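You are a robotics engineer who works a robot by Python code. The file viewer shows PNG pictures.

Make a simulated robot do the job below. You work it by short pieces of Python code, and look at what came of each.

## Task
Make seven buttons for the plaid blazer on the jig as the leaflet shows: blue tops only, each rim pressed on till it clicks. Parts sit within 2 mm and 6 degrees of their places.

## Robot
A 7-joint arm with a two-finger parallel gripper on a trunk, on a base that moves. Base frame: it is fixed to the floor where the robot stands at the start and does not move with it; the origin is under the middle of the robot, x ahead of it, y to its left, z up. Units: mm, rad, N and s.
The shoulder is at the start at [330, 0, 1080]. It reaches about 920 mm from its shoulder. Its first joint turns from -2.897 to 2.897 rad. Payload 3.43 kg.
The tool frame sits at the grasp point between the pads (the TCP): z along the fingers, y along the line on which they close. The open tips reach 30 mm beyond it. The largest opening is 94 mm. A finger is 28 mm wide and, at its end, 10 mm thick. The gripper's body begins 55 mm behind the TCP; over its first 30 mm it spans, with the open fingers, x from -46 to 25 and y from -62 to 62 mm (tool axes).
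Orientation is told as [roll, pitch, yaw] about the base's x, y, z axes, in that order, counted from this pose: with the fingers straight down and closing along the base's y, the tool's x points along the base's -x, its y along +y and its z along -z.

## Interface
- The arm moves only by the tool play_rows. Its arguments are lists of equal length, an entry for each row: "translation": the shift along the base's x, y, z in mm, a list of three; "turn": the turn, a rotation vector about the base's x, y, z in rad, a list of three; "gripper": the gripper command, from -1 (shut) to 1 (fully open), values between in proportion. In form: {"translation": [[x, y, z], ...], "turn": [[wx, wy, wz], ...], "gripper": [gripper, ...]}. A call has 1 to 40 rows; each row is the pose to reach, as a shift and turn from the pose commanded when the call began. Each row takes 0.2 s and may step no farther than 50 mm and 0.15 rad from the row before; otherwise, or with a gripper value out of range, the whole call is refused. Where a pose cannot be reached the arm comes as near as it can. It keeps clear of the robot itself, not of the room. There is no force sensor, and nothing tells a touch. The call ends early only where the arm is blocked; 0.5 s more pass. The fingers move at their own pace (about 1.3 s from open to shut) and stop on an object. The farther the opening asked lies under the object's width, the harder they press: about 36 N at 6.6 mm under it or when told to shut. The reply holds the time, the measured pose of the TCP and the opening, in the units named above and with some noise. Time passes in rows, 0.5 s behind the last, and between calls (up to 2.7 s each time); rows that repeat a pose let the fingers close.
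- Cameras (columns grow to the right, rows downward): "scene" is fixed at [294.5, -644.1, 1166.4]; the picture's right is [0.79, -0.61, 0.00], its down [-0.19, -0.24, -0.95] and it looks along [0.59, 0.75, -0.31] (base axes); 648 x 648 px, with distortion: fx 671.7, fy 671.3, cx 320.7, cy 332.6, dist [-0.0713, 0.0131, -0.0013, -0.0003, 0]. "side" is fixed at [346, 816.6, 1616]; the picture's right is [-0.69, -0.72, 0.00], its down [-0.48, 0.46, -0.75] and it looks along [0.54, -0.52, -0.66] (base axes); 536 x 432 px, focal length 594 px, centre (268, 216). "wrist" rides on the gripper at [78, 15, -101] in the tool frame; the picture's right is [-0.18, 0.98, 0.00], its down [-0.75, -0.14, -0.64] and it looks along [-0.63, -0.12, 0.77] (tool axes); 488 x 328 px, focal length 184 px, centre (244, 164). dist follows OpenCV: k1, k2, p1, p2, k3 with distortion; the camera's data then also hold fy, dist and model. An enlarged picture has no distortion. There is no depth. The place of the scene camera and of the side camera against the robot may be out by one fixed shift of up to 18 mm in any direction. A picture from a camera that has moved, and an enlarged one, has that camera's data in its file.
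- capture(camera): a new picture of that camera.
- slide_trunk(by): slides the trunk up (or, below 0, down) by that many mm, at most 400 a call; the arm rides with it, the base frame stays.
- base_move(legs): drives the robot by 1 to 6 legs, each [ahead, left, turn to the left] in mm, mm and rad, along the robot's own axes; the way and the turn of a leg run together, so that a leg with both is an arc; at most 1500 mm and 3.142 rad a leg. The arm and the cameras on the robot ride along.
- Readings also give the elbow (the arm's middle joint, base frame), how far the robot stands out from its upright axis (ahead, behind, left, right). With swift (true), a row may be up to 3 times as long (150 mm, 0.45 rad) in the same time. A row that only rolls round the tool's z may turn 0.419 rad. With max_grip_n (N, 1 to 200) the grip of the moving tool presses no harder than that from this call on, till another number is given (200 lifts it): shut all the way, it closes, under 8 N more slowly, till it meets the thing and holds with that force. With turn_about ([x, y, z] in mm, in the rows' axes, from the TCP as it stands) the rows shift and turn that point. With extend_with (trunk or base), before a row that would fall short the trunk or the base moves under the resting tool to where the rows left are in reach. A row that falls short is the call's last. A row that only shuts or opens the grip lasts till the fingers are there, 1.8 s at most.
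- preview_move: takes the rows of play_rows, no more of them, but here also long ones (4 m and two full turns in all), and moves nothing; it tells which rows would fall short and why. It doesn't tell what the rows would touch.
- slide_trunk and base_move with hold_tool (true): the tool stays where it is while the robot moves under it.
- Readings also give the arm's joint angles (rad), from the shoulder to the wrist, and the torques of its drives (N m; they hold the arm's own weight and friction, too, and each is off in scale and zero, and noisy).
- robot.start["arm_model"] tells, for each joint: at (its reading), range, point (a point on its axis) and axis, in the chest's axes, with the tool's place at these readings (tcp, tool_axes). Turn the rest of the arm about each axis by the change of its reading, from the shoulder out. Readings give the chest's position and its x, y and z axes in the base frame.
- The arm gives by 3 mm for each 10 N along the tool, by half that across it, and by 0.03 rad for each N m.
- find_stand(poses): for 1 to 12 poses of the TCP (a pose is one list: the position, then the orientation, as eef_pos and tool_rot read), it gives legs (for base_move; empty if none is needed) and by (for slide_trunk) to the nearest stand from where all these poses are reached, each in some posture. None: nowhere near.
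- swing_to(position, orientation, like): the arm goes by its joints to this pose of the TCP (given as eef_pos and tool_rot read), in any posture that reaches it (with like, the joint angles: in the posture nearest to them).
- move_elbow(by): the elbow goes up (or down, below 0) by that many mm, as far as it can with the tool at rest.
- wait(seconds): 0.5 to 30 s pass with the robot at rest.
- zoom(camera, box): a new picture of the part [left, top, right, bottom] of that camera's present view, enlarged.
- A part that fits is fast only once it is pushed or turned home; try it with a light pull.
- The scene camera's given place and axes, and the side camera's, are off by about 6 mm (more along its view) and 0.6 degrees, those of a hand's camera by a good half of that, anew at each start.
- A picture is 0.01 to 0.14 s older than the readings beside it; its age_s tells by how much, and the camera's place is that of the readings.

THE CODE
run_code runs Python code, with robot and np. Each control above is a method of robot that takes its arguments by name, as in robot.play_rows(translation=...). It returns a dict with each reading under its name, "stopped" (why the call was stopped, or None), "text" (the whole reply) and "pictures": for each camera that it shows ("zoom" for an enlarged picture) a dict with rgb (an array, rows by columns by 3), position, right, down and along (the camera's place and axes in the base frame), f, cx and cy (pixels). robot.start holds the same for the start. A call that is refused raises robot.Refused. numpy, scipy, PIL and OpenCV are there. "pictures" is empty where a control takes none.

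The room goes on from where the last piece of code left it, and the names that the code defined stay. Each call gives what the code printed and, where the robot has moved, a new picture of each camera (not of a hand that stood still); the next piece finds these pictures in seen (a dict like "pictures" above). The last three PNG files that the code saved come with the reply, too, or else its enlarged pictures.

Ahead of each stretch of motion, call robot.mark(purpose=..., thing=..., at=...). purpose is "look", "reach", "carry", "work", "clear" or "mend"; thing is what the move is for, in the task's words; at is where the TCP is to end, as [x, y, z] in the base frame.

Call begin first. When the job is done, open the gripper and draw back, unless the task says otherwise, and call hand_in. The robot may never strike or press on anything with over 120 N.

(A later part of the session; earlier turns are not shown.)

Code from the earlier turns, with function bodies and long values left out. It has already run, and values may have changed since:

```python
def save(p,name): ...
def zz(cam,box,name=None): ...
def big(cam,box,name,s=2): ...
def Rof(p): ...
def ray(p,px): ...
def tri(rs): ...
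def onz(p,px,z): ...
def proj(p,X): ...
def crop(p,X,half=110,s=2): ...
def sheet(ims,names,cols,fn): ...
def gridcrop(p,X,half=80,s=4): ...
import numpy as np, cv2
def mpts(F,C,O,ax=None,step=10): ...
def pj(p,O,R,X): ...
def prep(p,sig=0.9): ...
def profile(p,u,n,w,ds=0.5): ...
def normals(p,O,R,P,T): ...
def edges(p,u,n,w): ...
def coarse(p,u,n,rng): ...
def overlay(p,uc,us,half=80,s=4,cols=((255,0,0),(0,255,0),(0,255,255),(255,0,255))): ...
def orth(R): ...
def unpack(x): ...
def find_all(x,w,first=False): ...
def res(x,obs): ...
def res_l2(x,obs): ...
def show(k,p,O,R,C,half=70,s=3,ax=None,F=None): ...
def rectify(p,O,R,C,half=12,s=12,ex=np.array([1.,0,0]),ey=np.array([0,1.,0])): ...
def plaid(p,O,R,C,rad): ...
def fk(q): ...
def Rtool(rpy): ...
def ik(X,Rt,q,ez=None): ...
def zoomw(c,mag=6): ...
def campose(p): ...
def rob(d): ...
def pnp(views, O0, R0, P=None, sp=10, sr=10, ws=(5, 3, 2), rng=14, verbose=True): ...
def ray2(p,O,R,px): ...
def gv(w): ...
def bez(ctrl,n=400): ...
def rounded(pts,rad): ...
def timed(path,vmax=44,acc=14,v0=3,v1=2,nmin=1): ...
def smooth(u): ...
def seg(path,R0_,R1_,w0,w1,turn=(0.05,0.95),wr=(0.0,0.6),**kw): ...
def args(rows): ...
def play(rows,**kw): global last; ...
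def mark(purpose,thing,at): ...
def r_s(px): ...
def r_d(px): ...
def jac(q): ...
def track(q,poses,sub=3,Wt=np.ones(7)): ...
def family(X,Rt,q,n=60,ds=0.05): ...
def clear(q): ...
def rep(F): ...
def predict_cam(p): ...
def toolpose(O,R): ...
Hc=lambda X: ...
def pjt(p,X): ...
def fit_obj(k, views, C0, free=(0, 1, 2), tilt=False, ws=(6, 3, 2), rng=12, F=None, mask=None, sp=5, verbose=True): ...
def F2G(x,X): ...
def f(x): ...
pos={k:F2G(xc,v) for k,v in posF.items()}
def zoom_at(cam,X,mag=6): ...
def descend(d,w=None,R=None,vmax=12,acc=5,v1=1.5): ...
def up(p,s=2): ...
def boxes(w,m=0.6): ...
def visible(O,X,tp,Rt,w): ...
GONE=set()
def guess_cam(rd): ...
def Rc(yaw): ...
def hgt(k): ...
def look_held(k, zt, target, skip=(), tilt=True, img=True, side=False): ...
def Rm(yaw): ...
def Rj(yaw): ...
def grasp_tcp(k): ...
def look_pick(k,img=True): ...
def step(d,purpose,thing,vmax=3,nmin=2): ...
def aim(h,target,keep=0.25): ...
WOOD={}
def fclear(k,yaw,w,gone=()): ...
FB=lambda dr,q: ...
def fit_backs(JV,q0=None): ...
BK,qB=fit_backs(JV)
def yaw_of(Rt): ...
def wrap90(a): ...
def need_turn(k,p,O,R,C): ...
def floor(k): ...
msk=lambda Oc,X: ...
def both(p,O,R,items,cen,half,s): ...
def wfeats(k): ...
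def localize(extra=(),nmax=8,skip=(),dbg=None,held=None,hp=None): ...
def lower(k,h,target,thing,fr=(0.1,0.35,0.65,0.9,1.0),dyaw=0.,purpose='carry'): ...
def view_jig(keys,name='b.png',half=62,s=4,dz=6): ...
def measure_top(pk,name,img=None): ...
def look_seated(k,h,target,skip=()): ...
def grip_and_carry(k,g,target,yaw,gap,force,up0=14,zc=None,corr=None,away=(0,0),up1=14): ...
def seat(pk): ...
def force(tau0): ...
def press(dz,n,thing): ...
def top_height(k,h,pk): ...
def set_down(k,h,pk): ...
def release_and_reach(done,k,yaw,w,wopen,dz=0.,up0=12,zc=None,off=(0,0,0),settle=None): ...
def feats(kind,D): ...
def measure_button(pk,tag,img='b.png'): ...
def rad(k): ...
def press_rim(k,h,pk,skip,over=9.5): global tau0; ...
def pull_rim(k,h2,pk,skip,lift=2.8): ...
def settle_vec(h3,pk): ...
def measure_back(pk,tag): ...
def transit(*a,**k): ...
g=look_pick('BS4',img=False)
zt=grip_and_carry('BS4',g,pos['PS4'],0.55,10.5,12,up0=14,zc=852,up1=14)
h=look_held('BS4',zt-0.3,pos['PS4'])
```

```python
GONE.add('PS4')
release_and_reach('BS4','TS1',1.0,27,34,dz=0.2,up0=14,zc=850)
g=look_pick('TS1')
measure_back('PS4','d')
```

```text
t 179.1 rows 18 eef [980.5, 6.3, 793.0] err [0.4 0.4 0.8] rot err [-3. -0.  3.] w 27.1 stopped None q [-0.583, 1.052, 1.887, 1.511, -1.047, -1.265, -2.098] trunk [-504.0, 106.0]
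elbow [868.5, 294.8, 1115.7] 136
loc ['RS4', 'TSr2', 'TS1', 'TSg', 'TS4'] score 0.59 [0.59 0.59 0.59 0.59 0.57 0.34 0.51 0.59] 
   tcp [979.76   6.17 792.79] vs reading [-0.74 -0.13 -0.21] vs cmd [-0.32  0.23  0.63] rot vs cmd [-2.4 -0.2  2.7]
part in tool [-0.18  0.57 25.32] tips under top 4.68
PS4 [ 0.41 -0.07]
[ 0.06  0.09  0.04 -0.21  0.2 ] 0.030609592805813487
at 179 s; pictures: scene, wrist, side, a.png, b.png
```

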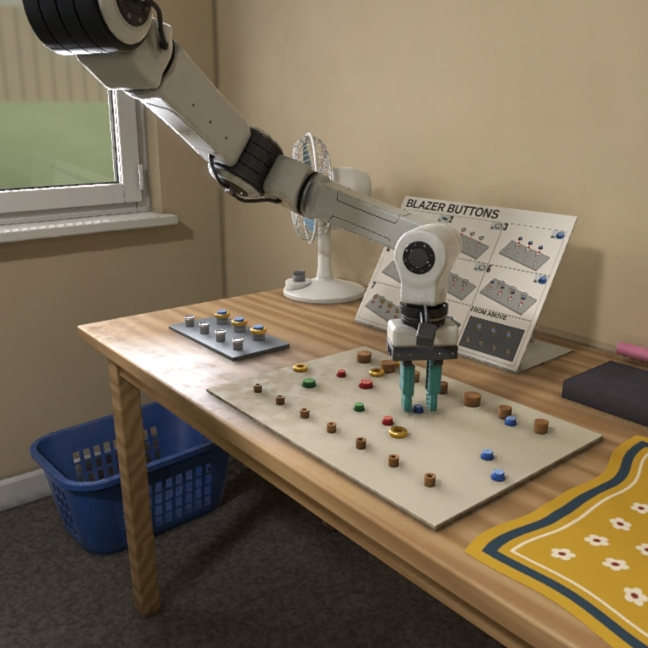

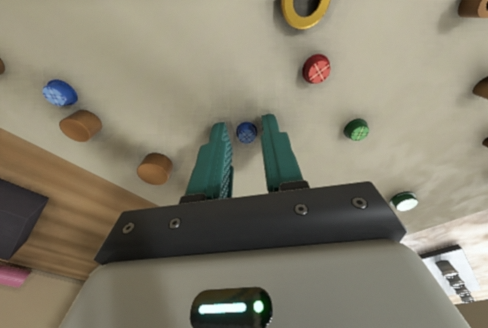

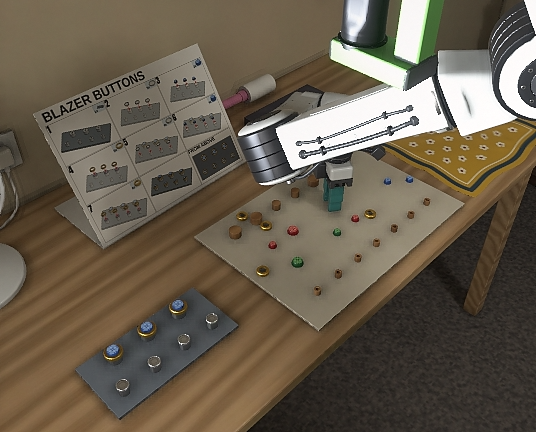

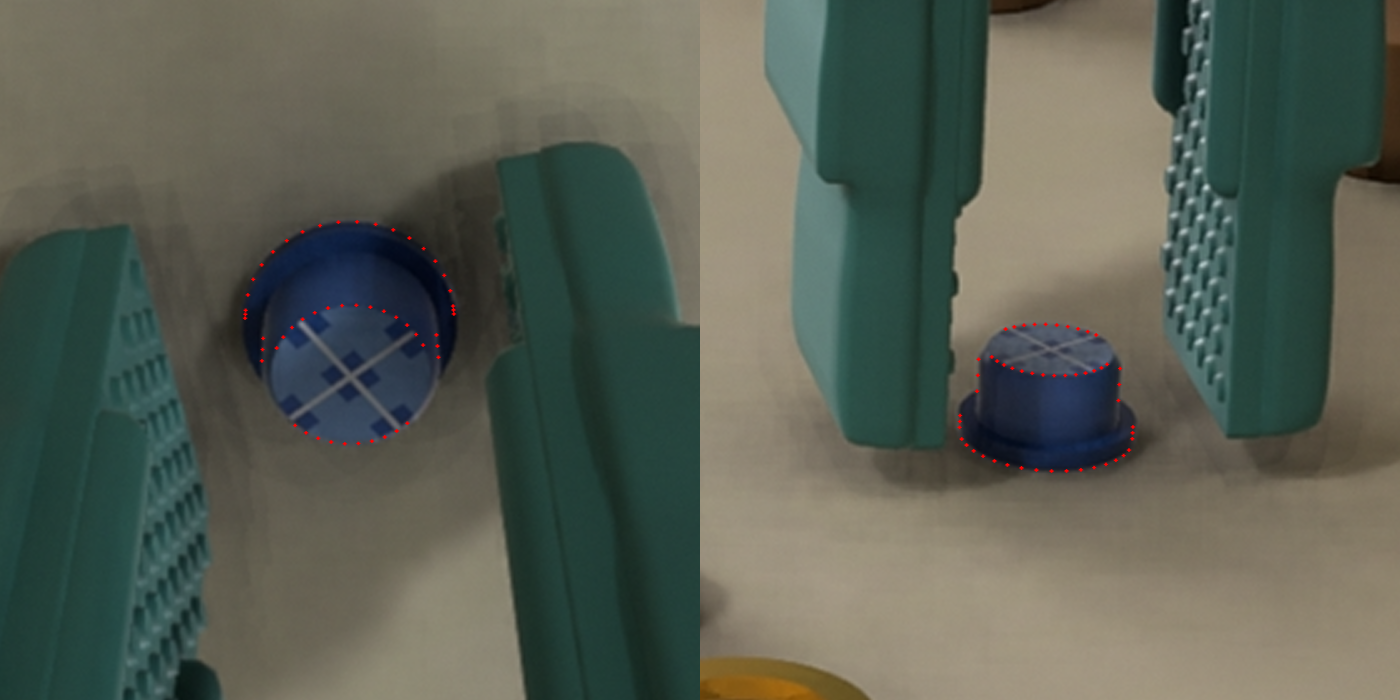

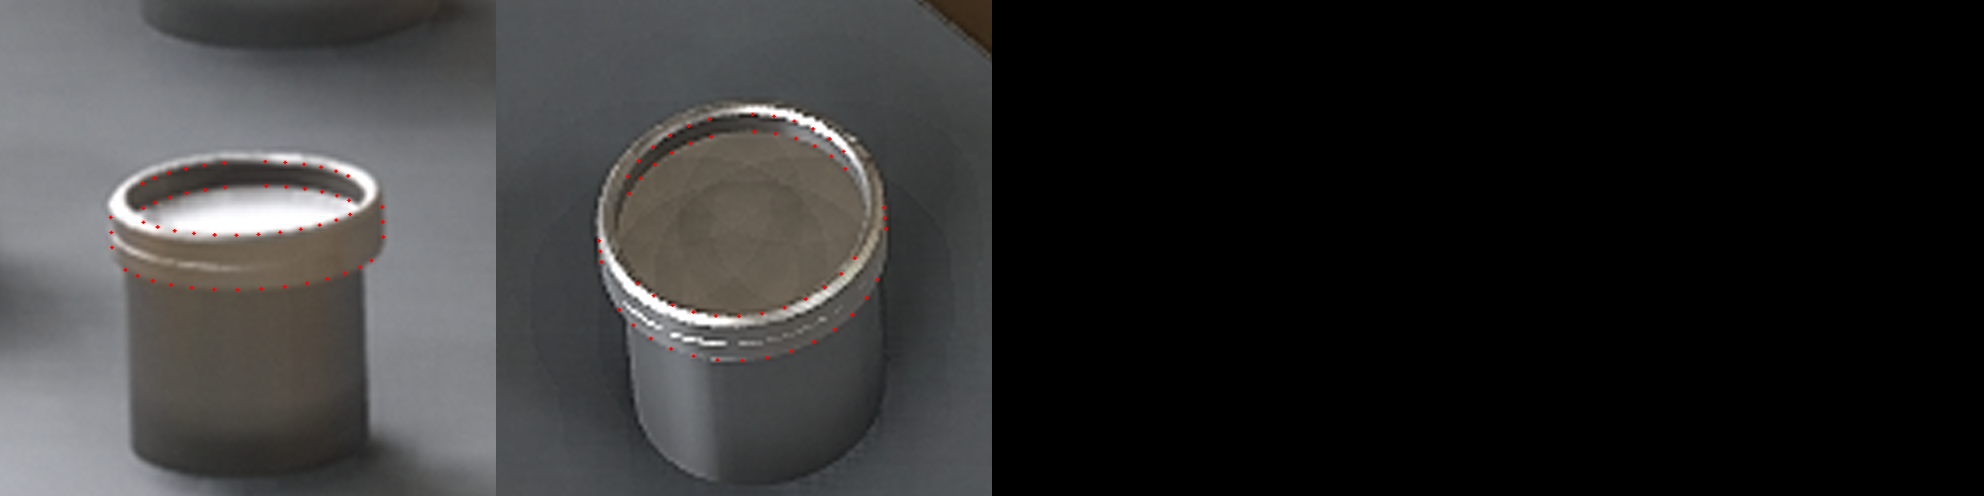

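```python
for k in ('PS1','PS2','PS3','PS4'): BK[k]=BK[k]-[0.1,0.08,0]
BIASj=np.array([0.1,0.6,0.4])
dy=need_turn('TS1',g['pw'],g['O'],g['R'],pos['TS1'])
zt=grip_and_carry('TS1',g,floor('PS1'),yaw_of(g['Rt'])+dy,5.5,12,up0=20,zc=855,up1=20)
h=look_held('TS1',zt-0.3,floor('PS1'),skip=['BSa'])
print(np.degrees(need_turn('TS1',h['pw'],h['O'],h['R'],h['C'])))
```

```text
plaid -4.06 centre off 0.03 0.07
t 185.2 rows 23 eef [905.8, 605.6, 817.9] err [-0.2  1.4  0. ] rot err [-2. -2. -4.] w 12.9 stopped None q [-1.515, 1.269, 1.983, 0.972, -1.538, -1.068, -0.618] trunk [-504.0, 106.0]
elbow [640.7, 498.4, 1183.7] 72
loc ['VLa', 'VLb', 'QLa', 'QLb', 'BSb'] score 0.87 [0.87 0.87 0.87 0.87 0.87 0.87 0.87 0.87] 
   tcp [906.79 604.27 818.48] vs reading [ 0.99 -1.33  0.58] vs cmd [0.82 0.1  0.62] rot vs cmd [-3.  -1.9 -3.7]
TS1 fit [906.52 604.01 793.14] shift [-0.26 -0.19 -0.32] tilt deg [-0.9 -0.1] cost/pt 0.078
in tool [ 0.29  0.14 25.35] bottom vs target [ 0.52 -0.9   5.7 ]
plaid 0.75 centre off 0.15 0.1
0.32015126262477855
at 185 s; pictures: scene, wrist, side, a.png
```

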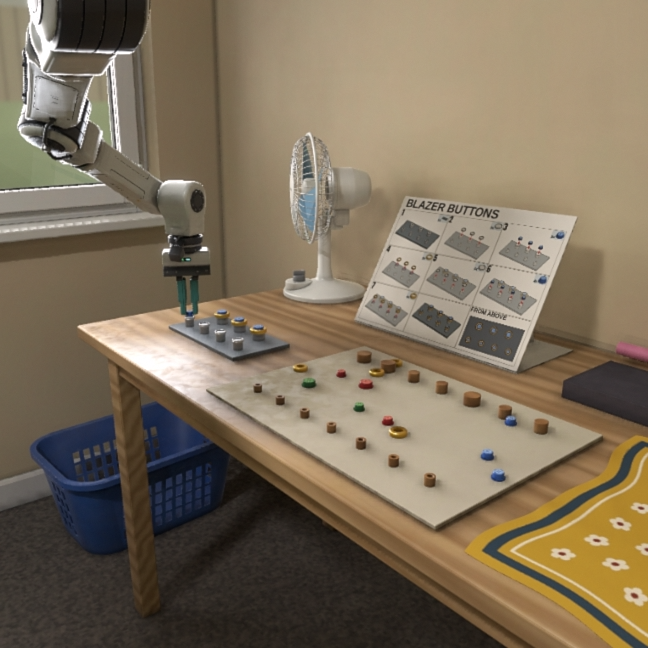

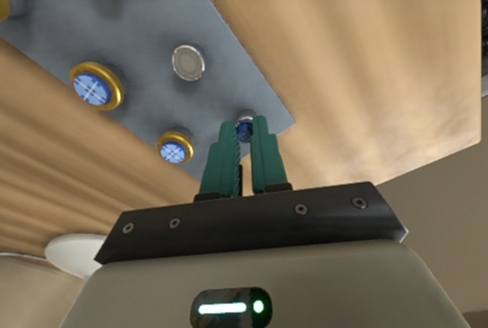

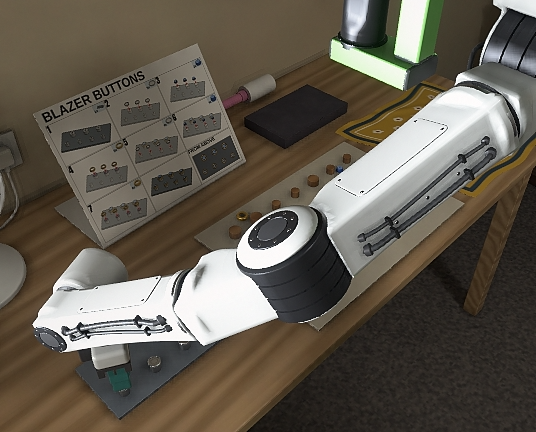

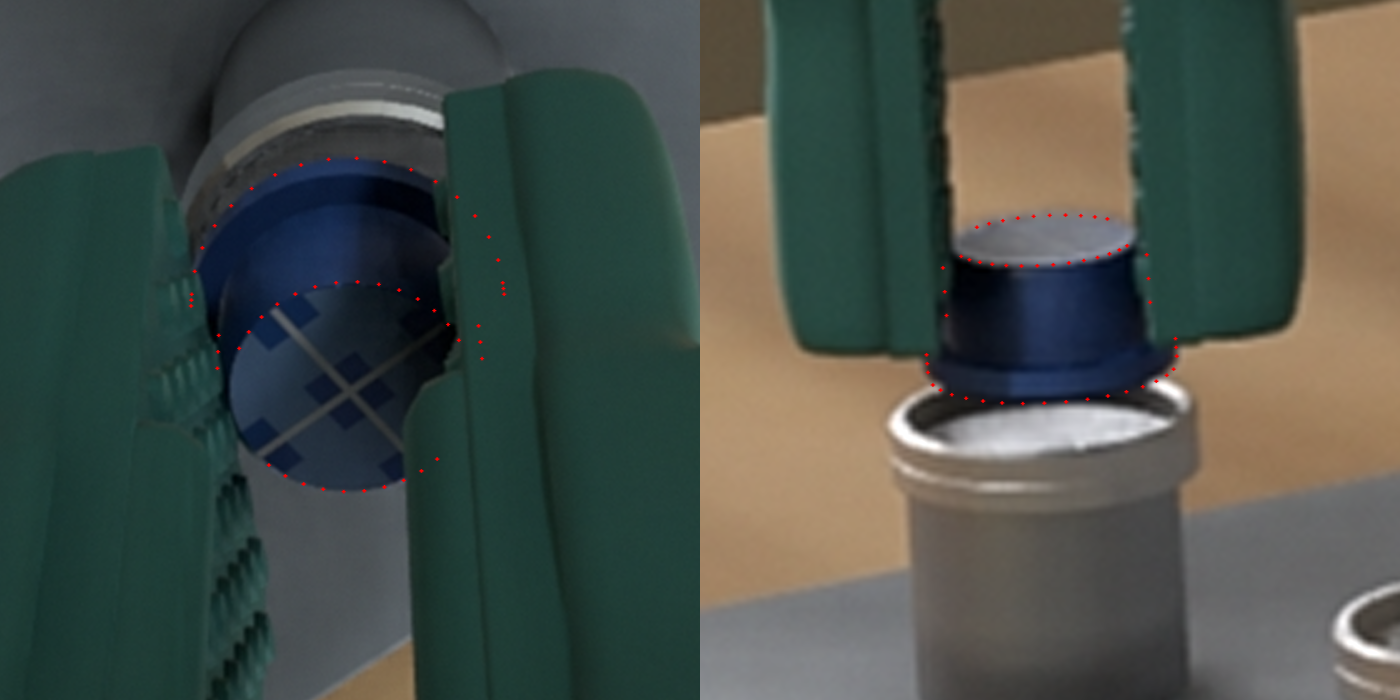

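```python
SS=np.array([0.2,0.35,0.8]); FRT=(0.1,0.3,0.55,0.8,1.0)
lower('TS1',h,floor('PS1')+[0,0,0.1],'small blue top into its back',fr=FRT,dyaw=0.004)
h2=look_seated('TS1',h,floor('PS1'),skip=['BSa'])
```

```text
aim [-0.05  0.72 -5.73]
t 186.7 rows 5 eef [905.1, 605.8, 813.5] err [-0.8  0.9  1.4] rot err [-4. -0.  4.] w 12.9 stopped None q [-1.511, 1.257, 1.981, 0.955, -1.534, -1.063, -0.616] trunk [-504.0, 106.0]
loc ['VLa', 'VLb', 'QLa', 'QLb', 'BSb'] score 0.86 [0.86 0.86 0.86 0.86 0.86 0.86 0.86 0.86] 
   tcp [906.06 604.95 813.23] vs reading [ 0.96 -0.85 -0.27] vs cmd [0.15 0.06 1.1 ] rot vs cmd [-2.6 -0.3  1.4]
if not slipped: bottom vs target [-0.26 -0.21  0.45]
at 187 s; pictures: scene, wrist, side, a.png
```

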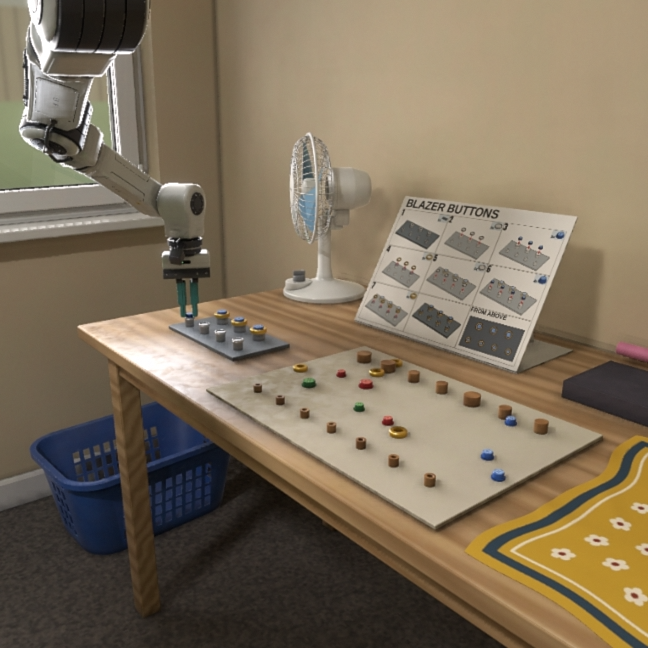

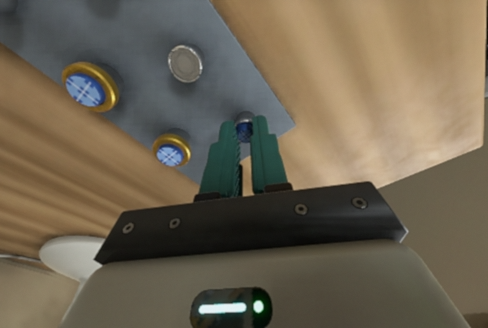

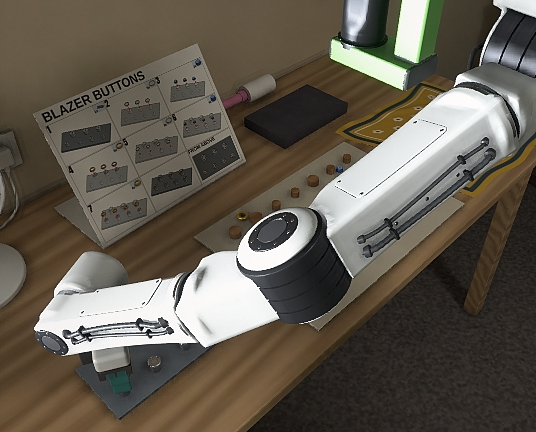

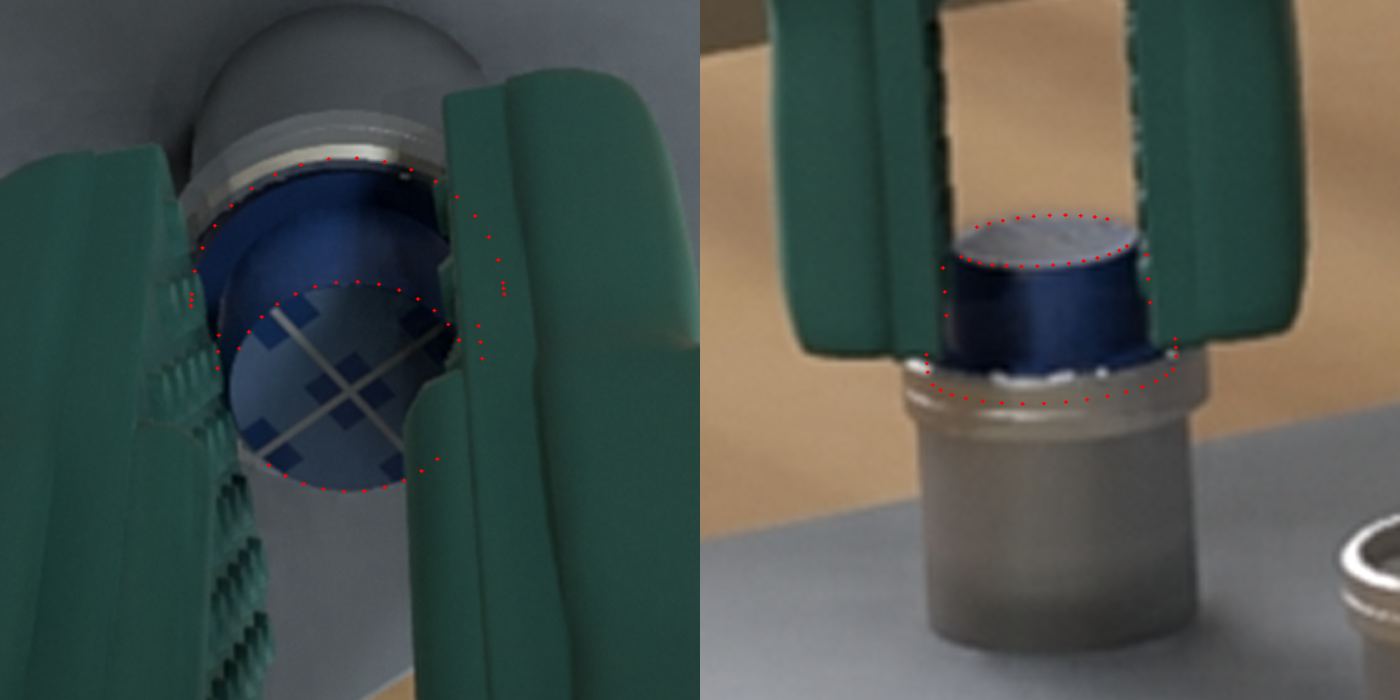

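```python
def check_pick(g,lo,hi): assert lo<30-g['ct'][2]<hi and abs(g['ct'][1])<1.8, g['ct']
GONE.add('BSa'); BIASm=np.array([-0.6,0.4,0.4])
release_and_reach('TS1','TS2',0.12,27,27,dz=0.2,up0=12,zc=853)
g=look_pick('TS2',img=False)
measure_top('PS1','USa','b.png'); check_pick(g,3.6,6.0)
dy=need_turn('TS2',g['pw'],g['O'],g['R'],pos['TS2'])+np.pi/2
zt=grip_and_carry('TS2',g,floor('PS2'),yaw_of(g['Rt'])+dy,5.5,12,up0=20,zc=855,up1=20)
h=look_held('TS2',zt-0.3,floor('PS2'),skip=['BSb'])
dy=need_turn('TS2',h['pw'],h['O'],h['R'],h['C']); print(np.degrees(dy))
```

```text
t 192.6 rows 26 eef [946.5, -152.9, 792.2] err [0.3 0.1 0.1] rot err [ 1.  2. -2.] w 27.0 stopped None q [-0.117, 1.049, 1.796, 1.306, -1.101, -1.248, -1.445] trunk [-504.0, 106.0]
elbow [902.9, 152.0, 1119.4] 159
loc ['TS3', 'TS2', 'RS4', 'TSr2'] score 0.65 [0.65 0.15 0.65 0.65 0.65 0.55 0.64 0.65] 
   tcp [ 945.63 -153.5   791.75] vs reading [-0.87 -0.6  -0.45] vs cmd [-0.57 -0.53 -0.32] rot vs cmd [-0.   1.7 -2.4]
part in tool [-0.12  0.95 24.28] tips under top 5.72
USa fit [906.74 604.57 787.59] shift [ 0.6  -0.36  0.15] tilt deg  cost/pt 0.056
USa vs back [ 0.6  -0.36  0.15] vs post [ 0.86 -0.42 11.58] plaid vs jig 0.34
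plaid 35.4 centre off 0.04 -0.02
t 199.1 rows 25 eef [905.9, 540.6, 817.5] err [-1.3  0.2  0.7] rot err [ 2. -7.  3.] w 13.2 stopped None q [-1.552, 1.299, 2.044, 1.225, -1.449, -1.038, -0.864] trunk [-504.0, 106.0]
elbow [625.0, 501.6, 1188.8] 70
loc ['VLb', 'VLc', 'QLb', 'QLc', 'BSc'] score 0.85 [0.85 0.85 0.85 0.85 0.85 0.85 0.85 0.85] 
   tcp [906.46 540.53 817.44] vs reading [ 0.56 -0.07 -0.06] vs cmd [-0.7   0.11  0.61] rot vs cmd [ 2.6 -6.5  1.7]
TS2 fit [906.16 539.86 793.67] shift [-0.41 -0.74  0.22] tilt deg [-0.2 -0.2] cost/pt 0.072
in tool [8.400e-01 2.000e-02 2.376e+01] bottom vs target [-1.13 -1.24  6.23]
plaid 1.4 centre off 0.05 0.07
-0.33276639771826205
at 199 s; pictures: scene, wrist, side, b.png, a.png
```

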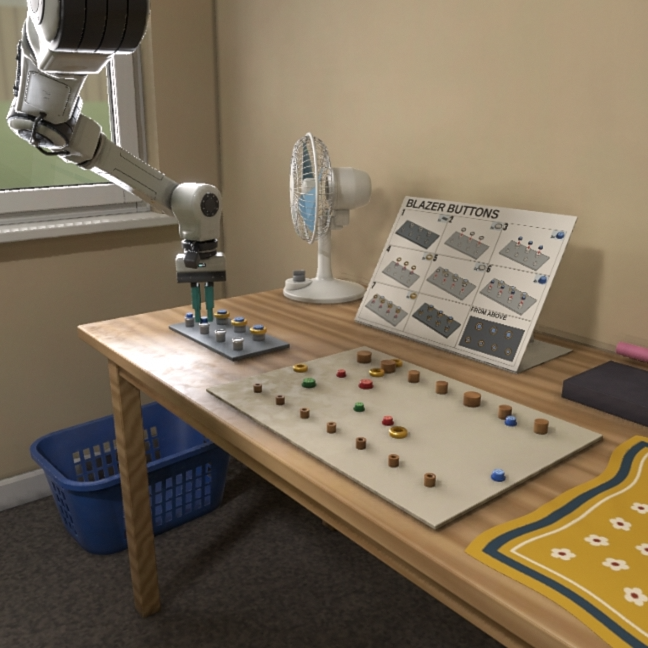

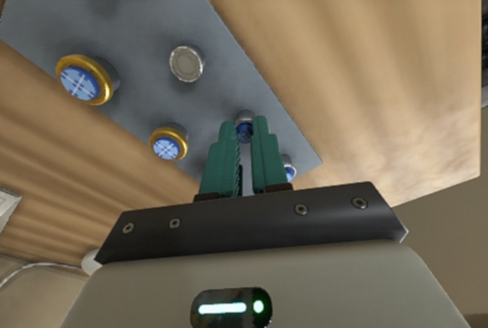

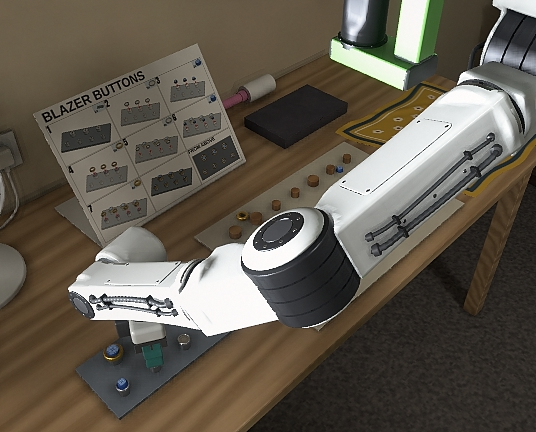

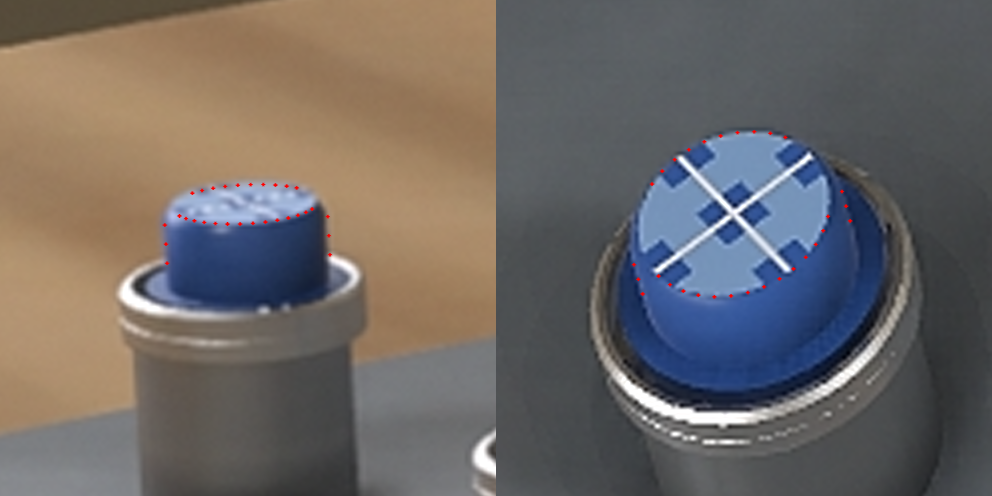

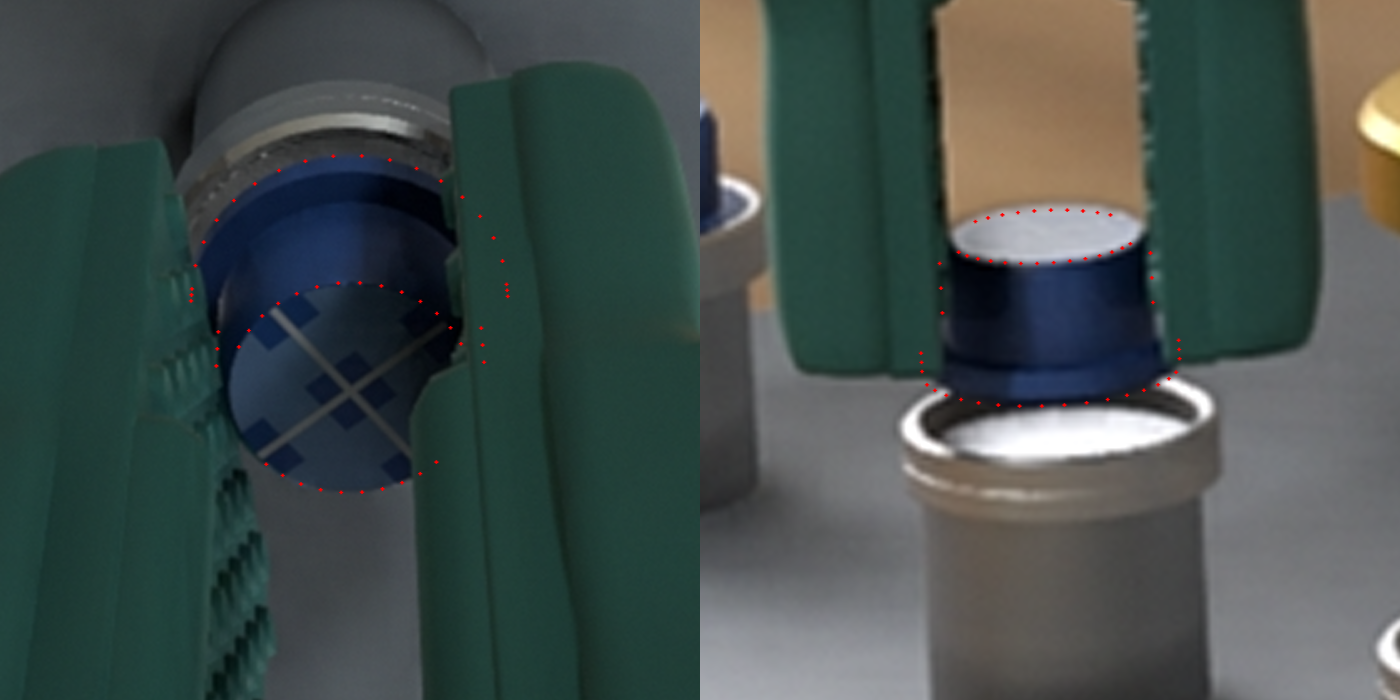

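```python
lower('TS2',h,floor('PS2')+[0,0,0.2],'small blue top into its back',fr=(0.08,0.25,0.5,0.78,1.0),dyaw=-0.004)
h2=look_seated('TS2',h,floor('PS2'),skip=['BSb'])
```

```text
aim [ 0.45  1.06 -6.17]
t 200.6 rows 5 eef [906.4, 542.0, 809.9] err [-1.2  0.5 -0.8] rot err [-4. -0. -0.] w 13.2 stopped None q [-1.543, 1.285, 2.04, 1.197, -1.452, -1.04, -0.84] trunk [-504.0, 106.0]
loc ['VLb', 'QLb', 'VLc', 'QLc', 'BSc'] score 0.83 [0.83 0.83 0.83 0.83 0.83 0.83 0.83 0.83] 
   tcp [907.36 541.56 811.54] vs reading [ 0.96 -0.44  1.64] vs cmd [-0.27  0.08  0.89] rot vs cmd [-2.9 -0.5 -2.2]
if not slipped: bottom vs target [-0.45 -0.39  0.34]
at 201 s; pictures: scene, wrist, side, a.png
```

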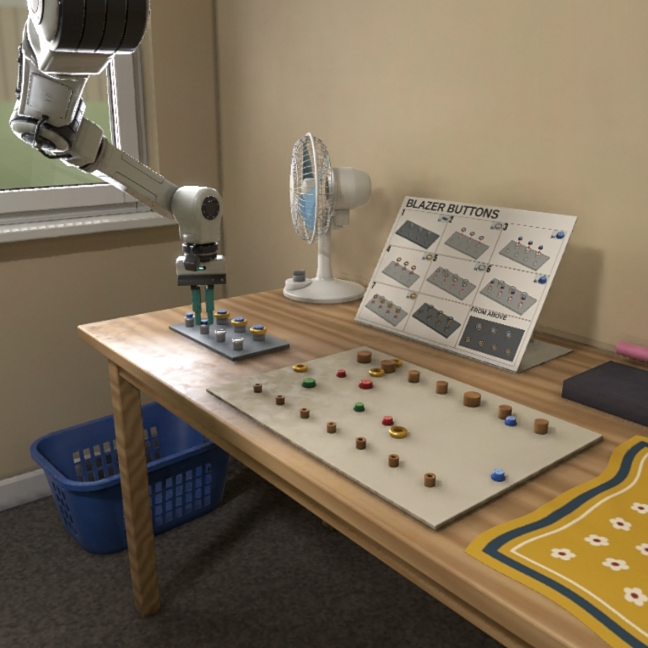

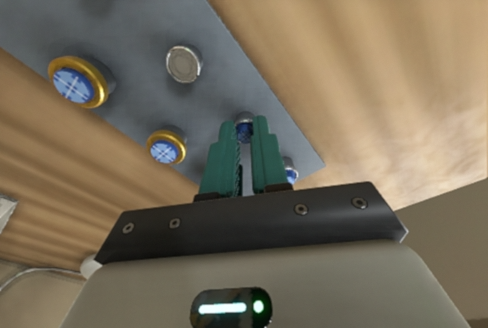

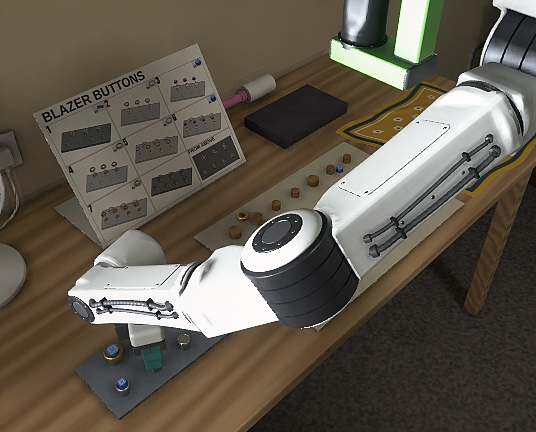

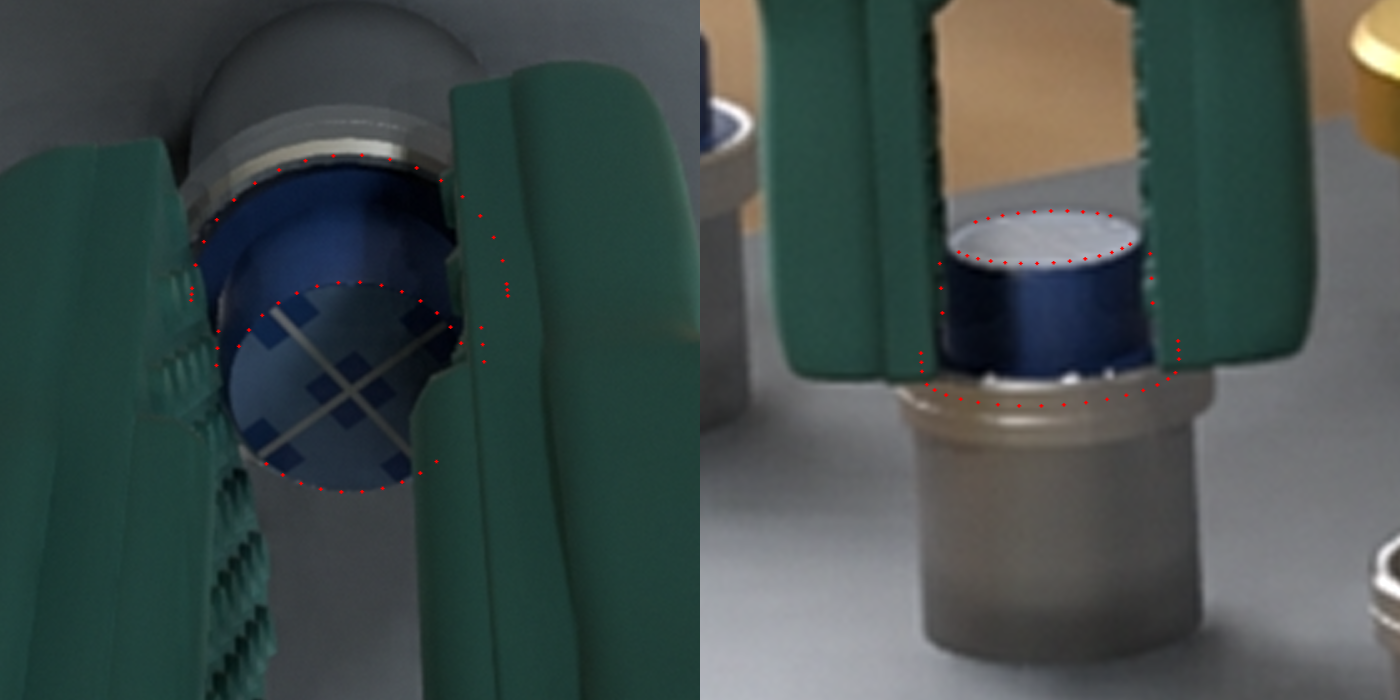

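```python
GONE.add('BSb'); SS=np.array([0.05,0.2,0.8]); BIASj=np.array([0.0,0.3,0.5]); BIASm=np.array([-0.6,0.2,0.1])
release_and_reach('TS2','TS3',1.0,27,27,dz=0.3,up0=12,zc=853)
g=look_pick('TS3',img=False)
measure_top('PS2','USb','b.png'); check_pick(g,3.6,6.0)
dy=need_turn('TS3',g['pw'],g['O'],g['R'],pos['TS3'])
g['ct']=g['ct']+[0.5,0,-0.3]
zt=grip_and_carry('TS3',g,floor('PS3'),yaw_of(g['Rt'])+dy,5.5,12,up0=20,zc=855,up1=20)
h=look_held('TS3',zt,floor('PS3'),skip=['BSc'])
dy=need_turn('TS3',h['pw'],h['O'],h['R'],h['C']); print(np.degrees(dy))
```

```text
t 206.6 rows 26 eef [913.8, -193.9, 792.4] err [-0.6  1.6 -0.1] rot err [3. 1. 2.] w 26.9 stopped None q [-0.035, 0.913, 1.607, 1.307, -0.935, -1.382, -2.347] trunk [-504.0, 106.0]
elbow [875.7, 122.2, 1079.8] 160
loc ['TS3'] score 0.65 [0.65 0.28 0.65 0.65 0.65 0.59 0.48 0.65] 
   tcp [ 913.85 -194.43  791.69] vs reading [ 0.05 -0.53 -0.71] vs cmd [-0.59  1.02 -0.78] rot vs cmd [3.1 0.9 2. ]
part in tool [ 0.72 -0.48 24.22] tips under top 5.78
USb fit [907.61 540.77 787.62] shift [ 0.29 -0.36  0.18] tilt deg  cost/pt 0.051
USb vs back [ 0.29 -0.36  0.18] vs post [ 0.56 -0.31 11.62] plaid vs jig 0.02
plaid -2.32 centre off 0.01 0.03
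t 212.9 rows 24 eef [908.5, 480.0, 817.0] err [-0.6  2.1  0.6] rot err [-2.  1. -0.] w 13.1 stopped None q [-1.532, 1.321, 2.087, 1.403, -1.381, -1.035, -1.049] trunk [-504.0, 106.0]
elbow [631.5, 505.7, 1197.7] 67
loc ['VLc', 'QLc', 'BSd'] score 0.84 [0.84 0.84 0.84 0.84 0.84 0.79 0.84 0.84] 
   tcp [909.19 478.67 817.35] vs reading [ 0.69 -1.33  0.35] vs cmd [0.11 0.79 0.99] rot vs cmd [-1.5  0.9 -1. ]
TS3 fit [909.28 479.03 792.76] shift [ 0.15  0.39 -0.67] tilt deg [-0.5 -0. ] cost/pt 0.072
in tool [-0.42  0.06 24.58] bottom vs target [0.87 1.92 5.32]
plaid 0.9 centre off 0.13 0.09
0.17167401838686855
at 213 s; pictures: scene, wrist, side, b.png, a.png
```

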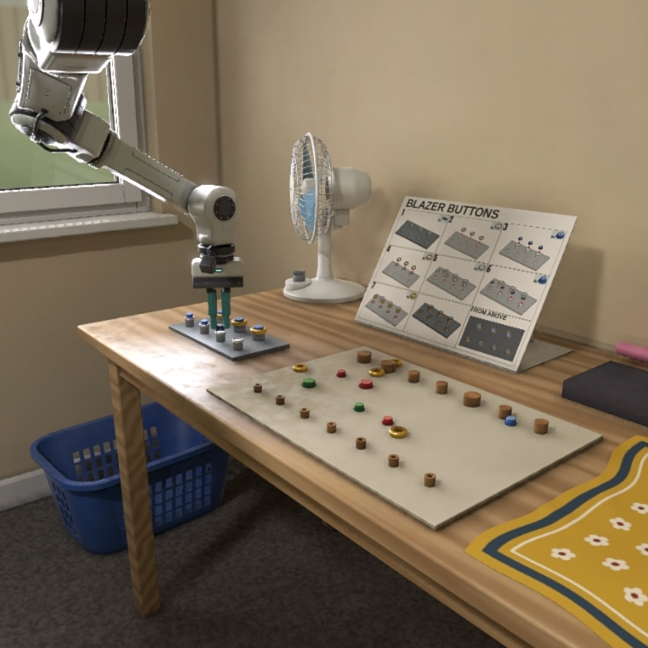

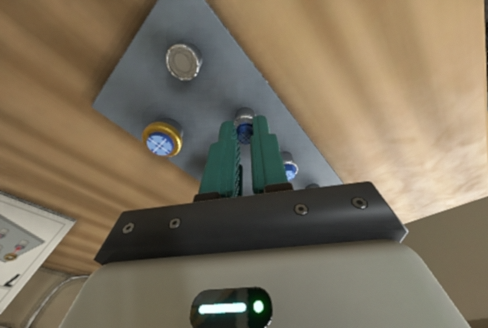

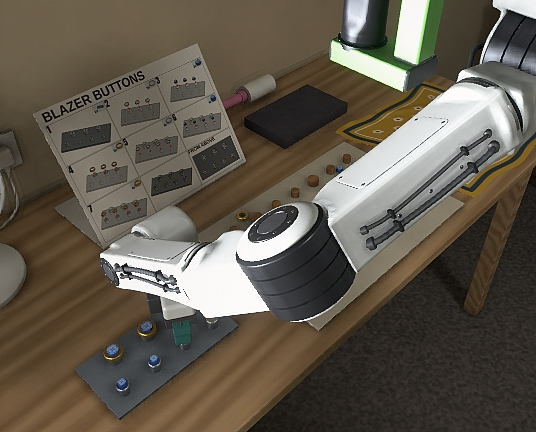

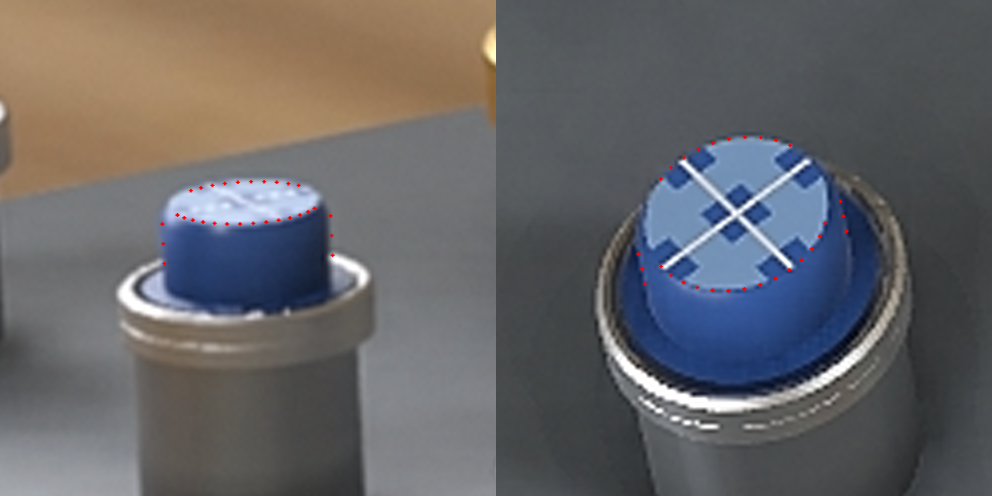

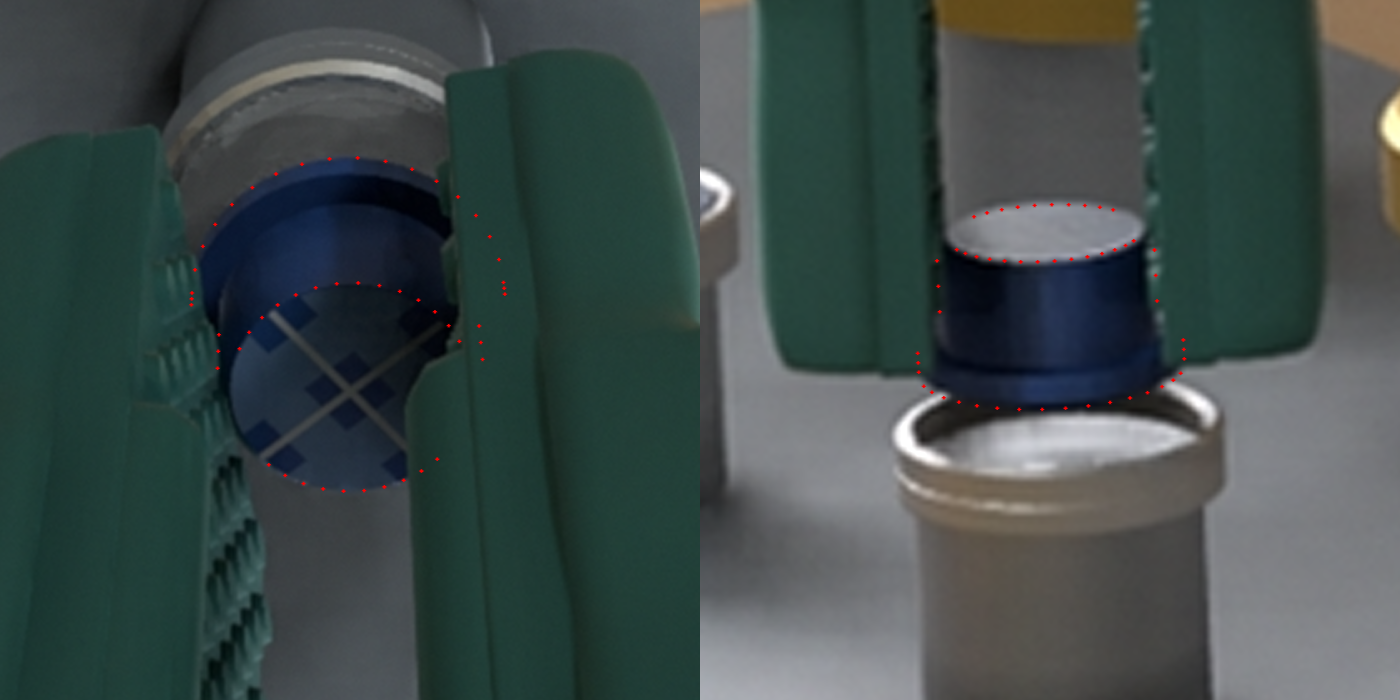

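```python
SS=np.array([0.1,0.3,0.8])
lower('TS3',h,floor('PS3')+[0,0,0.15],'small blue top into its back',fr=(0.04,0.18,0.4,0.65,0.87,1.0))
h2=look_seated('TS3',h,floor('PS3'),skip=['BSc'])
```

```text
aim [-0.86 -1.55 -5.03]
t 214.5 rows 6 eef [908.3, 477.3, 812.4] err [0.1 1.  1.1] rot err [-2.  1. -0.] w 13.1 stopped None q [-1.529, 1.311, 2.089, 1.396, -1.374, -1.031, -1.051] trunk [-504.0, 106.0]
loc ['VLc', 'QLc', 'BSd'] score 0.83 [0.77 0.75 0.83 0.8  0.79 0.79 0.77 0.74] 
   tcp [909.22 476.89 812.26] vs reading [ 0.92 -0.41 -0.14] vs cmd [0.99 0.56 0.93] rot vs cmd [-1.4  1.  -1. ]
if not slipped: bottom vs target [0.89 0.14 0.23]
at 215 s; pictures: scene, wrist, side, a.png
```

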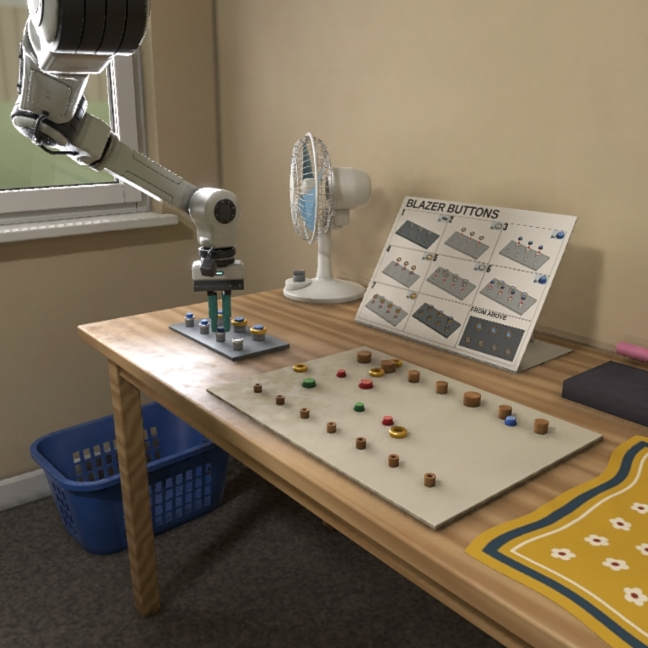

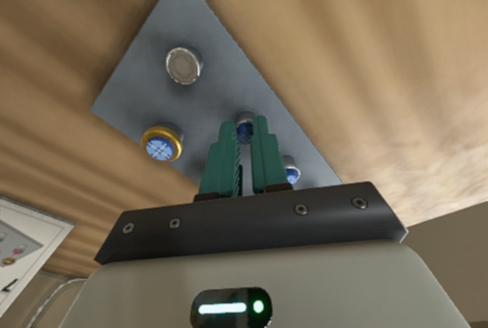

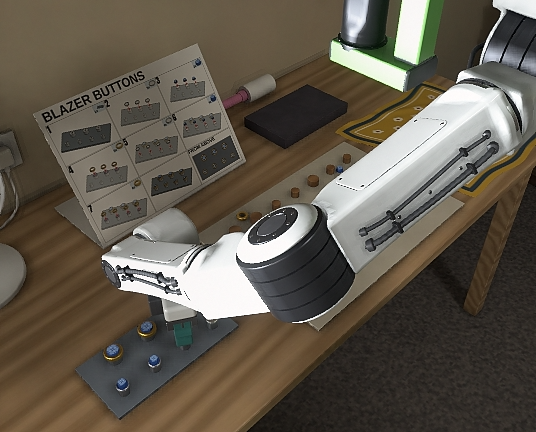

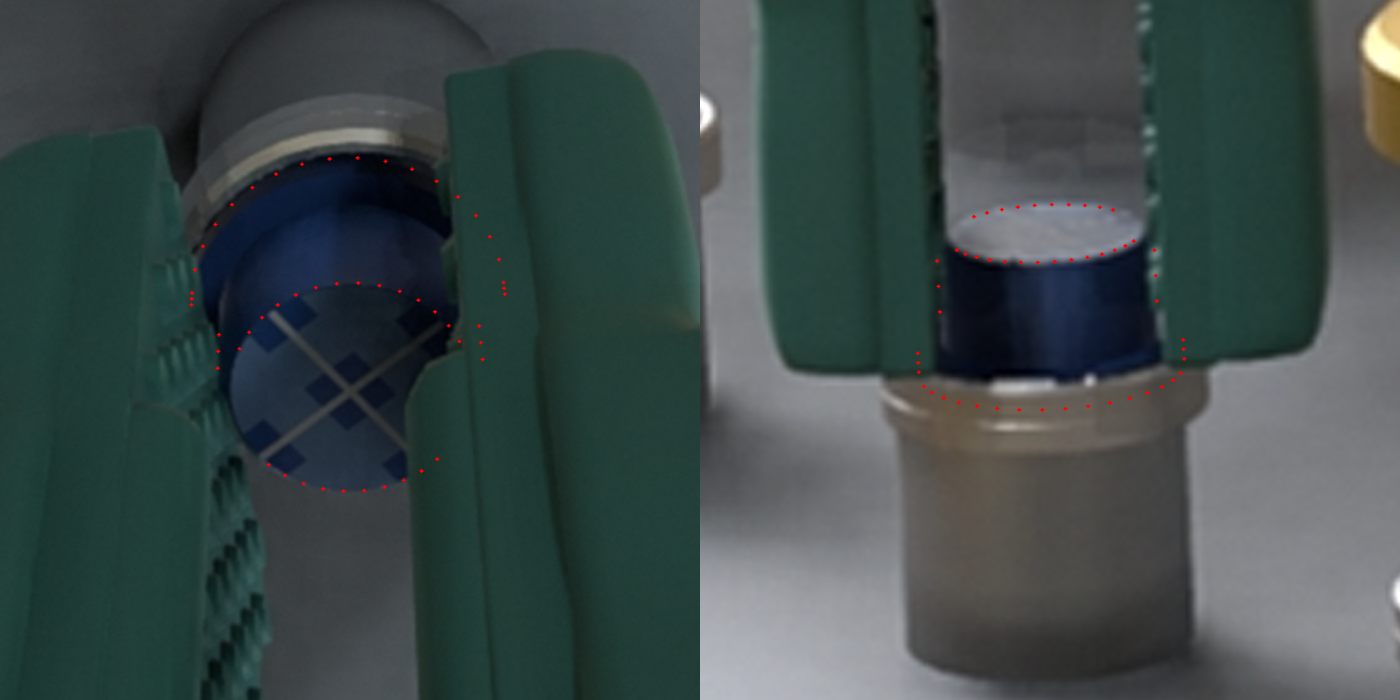

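```python
GONE.add('BSc')
release_and_reach('TS3','TS4',1.03,27,27,dz=0.3,up0=12,zc=855,off=(-1.5,-2.6,0))
g=look_pick('TS4')
measure_top('PS3','USc','b.png')
```

```text
t 220.0 rows 23 eef [1052.6, -108.3, 793.3] err [-0.3  1.7  0.8] rot err [-2.  2.  6.] w 27.3 stopped None q [-0.147, 1.058, 1.679, 1.023, -1.169, -1.227, -2.009] trunk [-504.0, 106.0]
elbow [904.6, 160.3, 1124.2] 158
loc ['TS4', 'RS4', 'TSr2', 'TSg'] score 0.64 [0.64 0.5  0.62 0.64 0.64 0.58 0.64 0.6 ] 
   tcp [1051.99 -109.21  793.13] vs reading [-0.61 -0.91 -0.17] vs cmd [-0.9   0.75  0.66] rot vs cmd [-3.5  2.5  3.5]
part in tool [-2.82 -0.49 25.65] tips under top 4.35
USc fit [909.45 477.21 787.48] shift [0.97 0.09 0.03] tilt deg  cost/pt 0.054
USc vs back [0.97 0.09 0.03] vs post [ 1.18  0.19 11.47] plaid vs jig -0.18
at 220 s; pictures: scene, wrist, side, a.png, b.png
```

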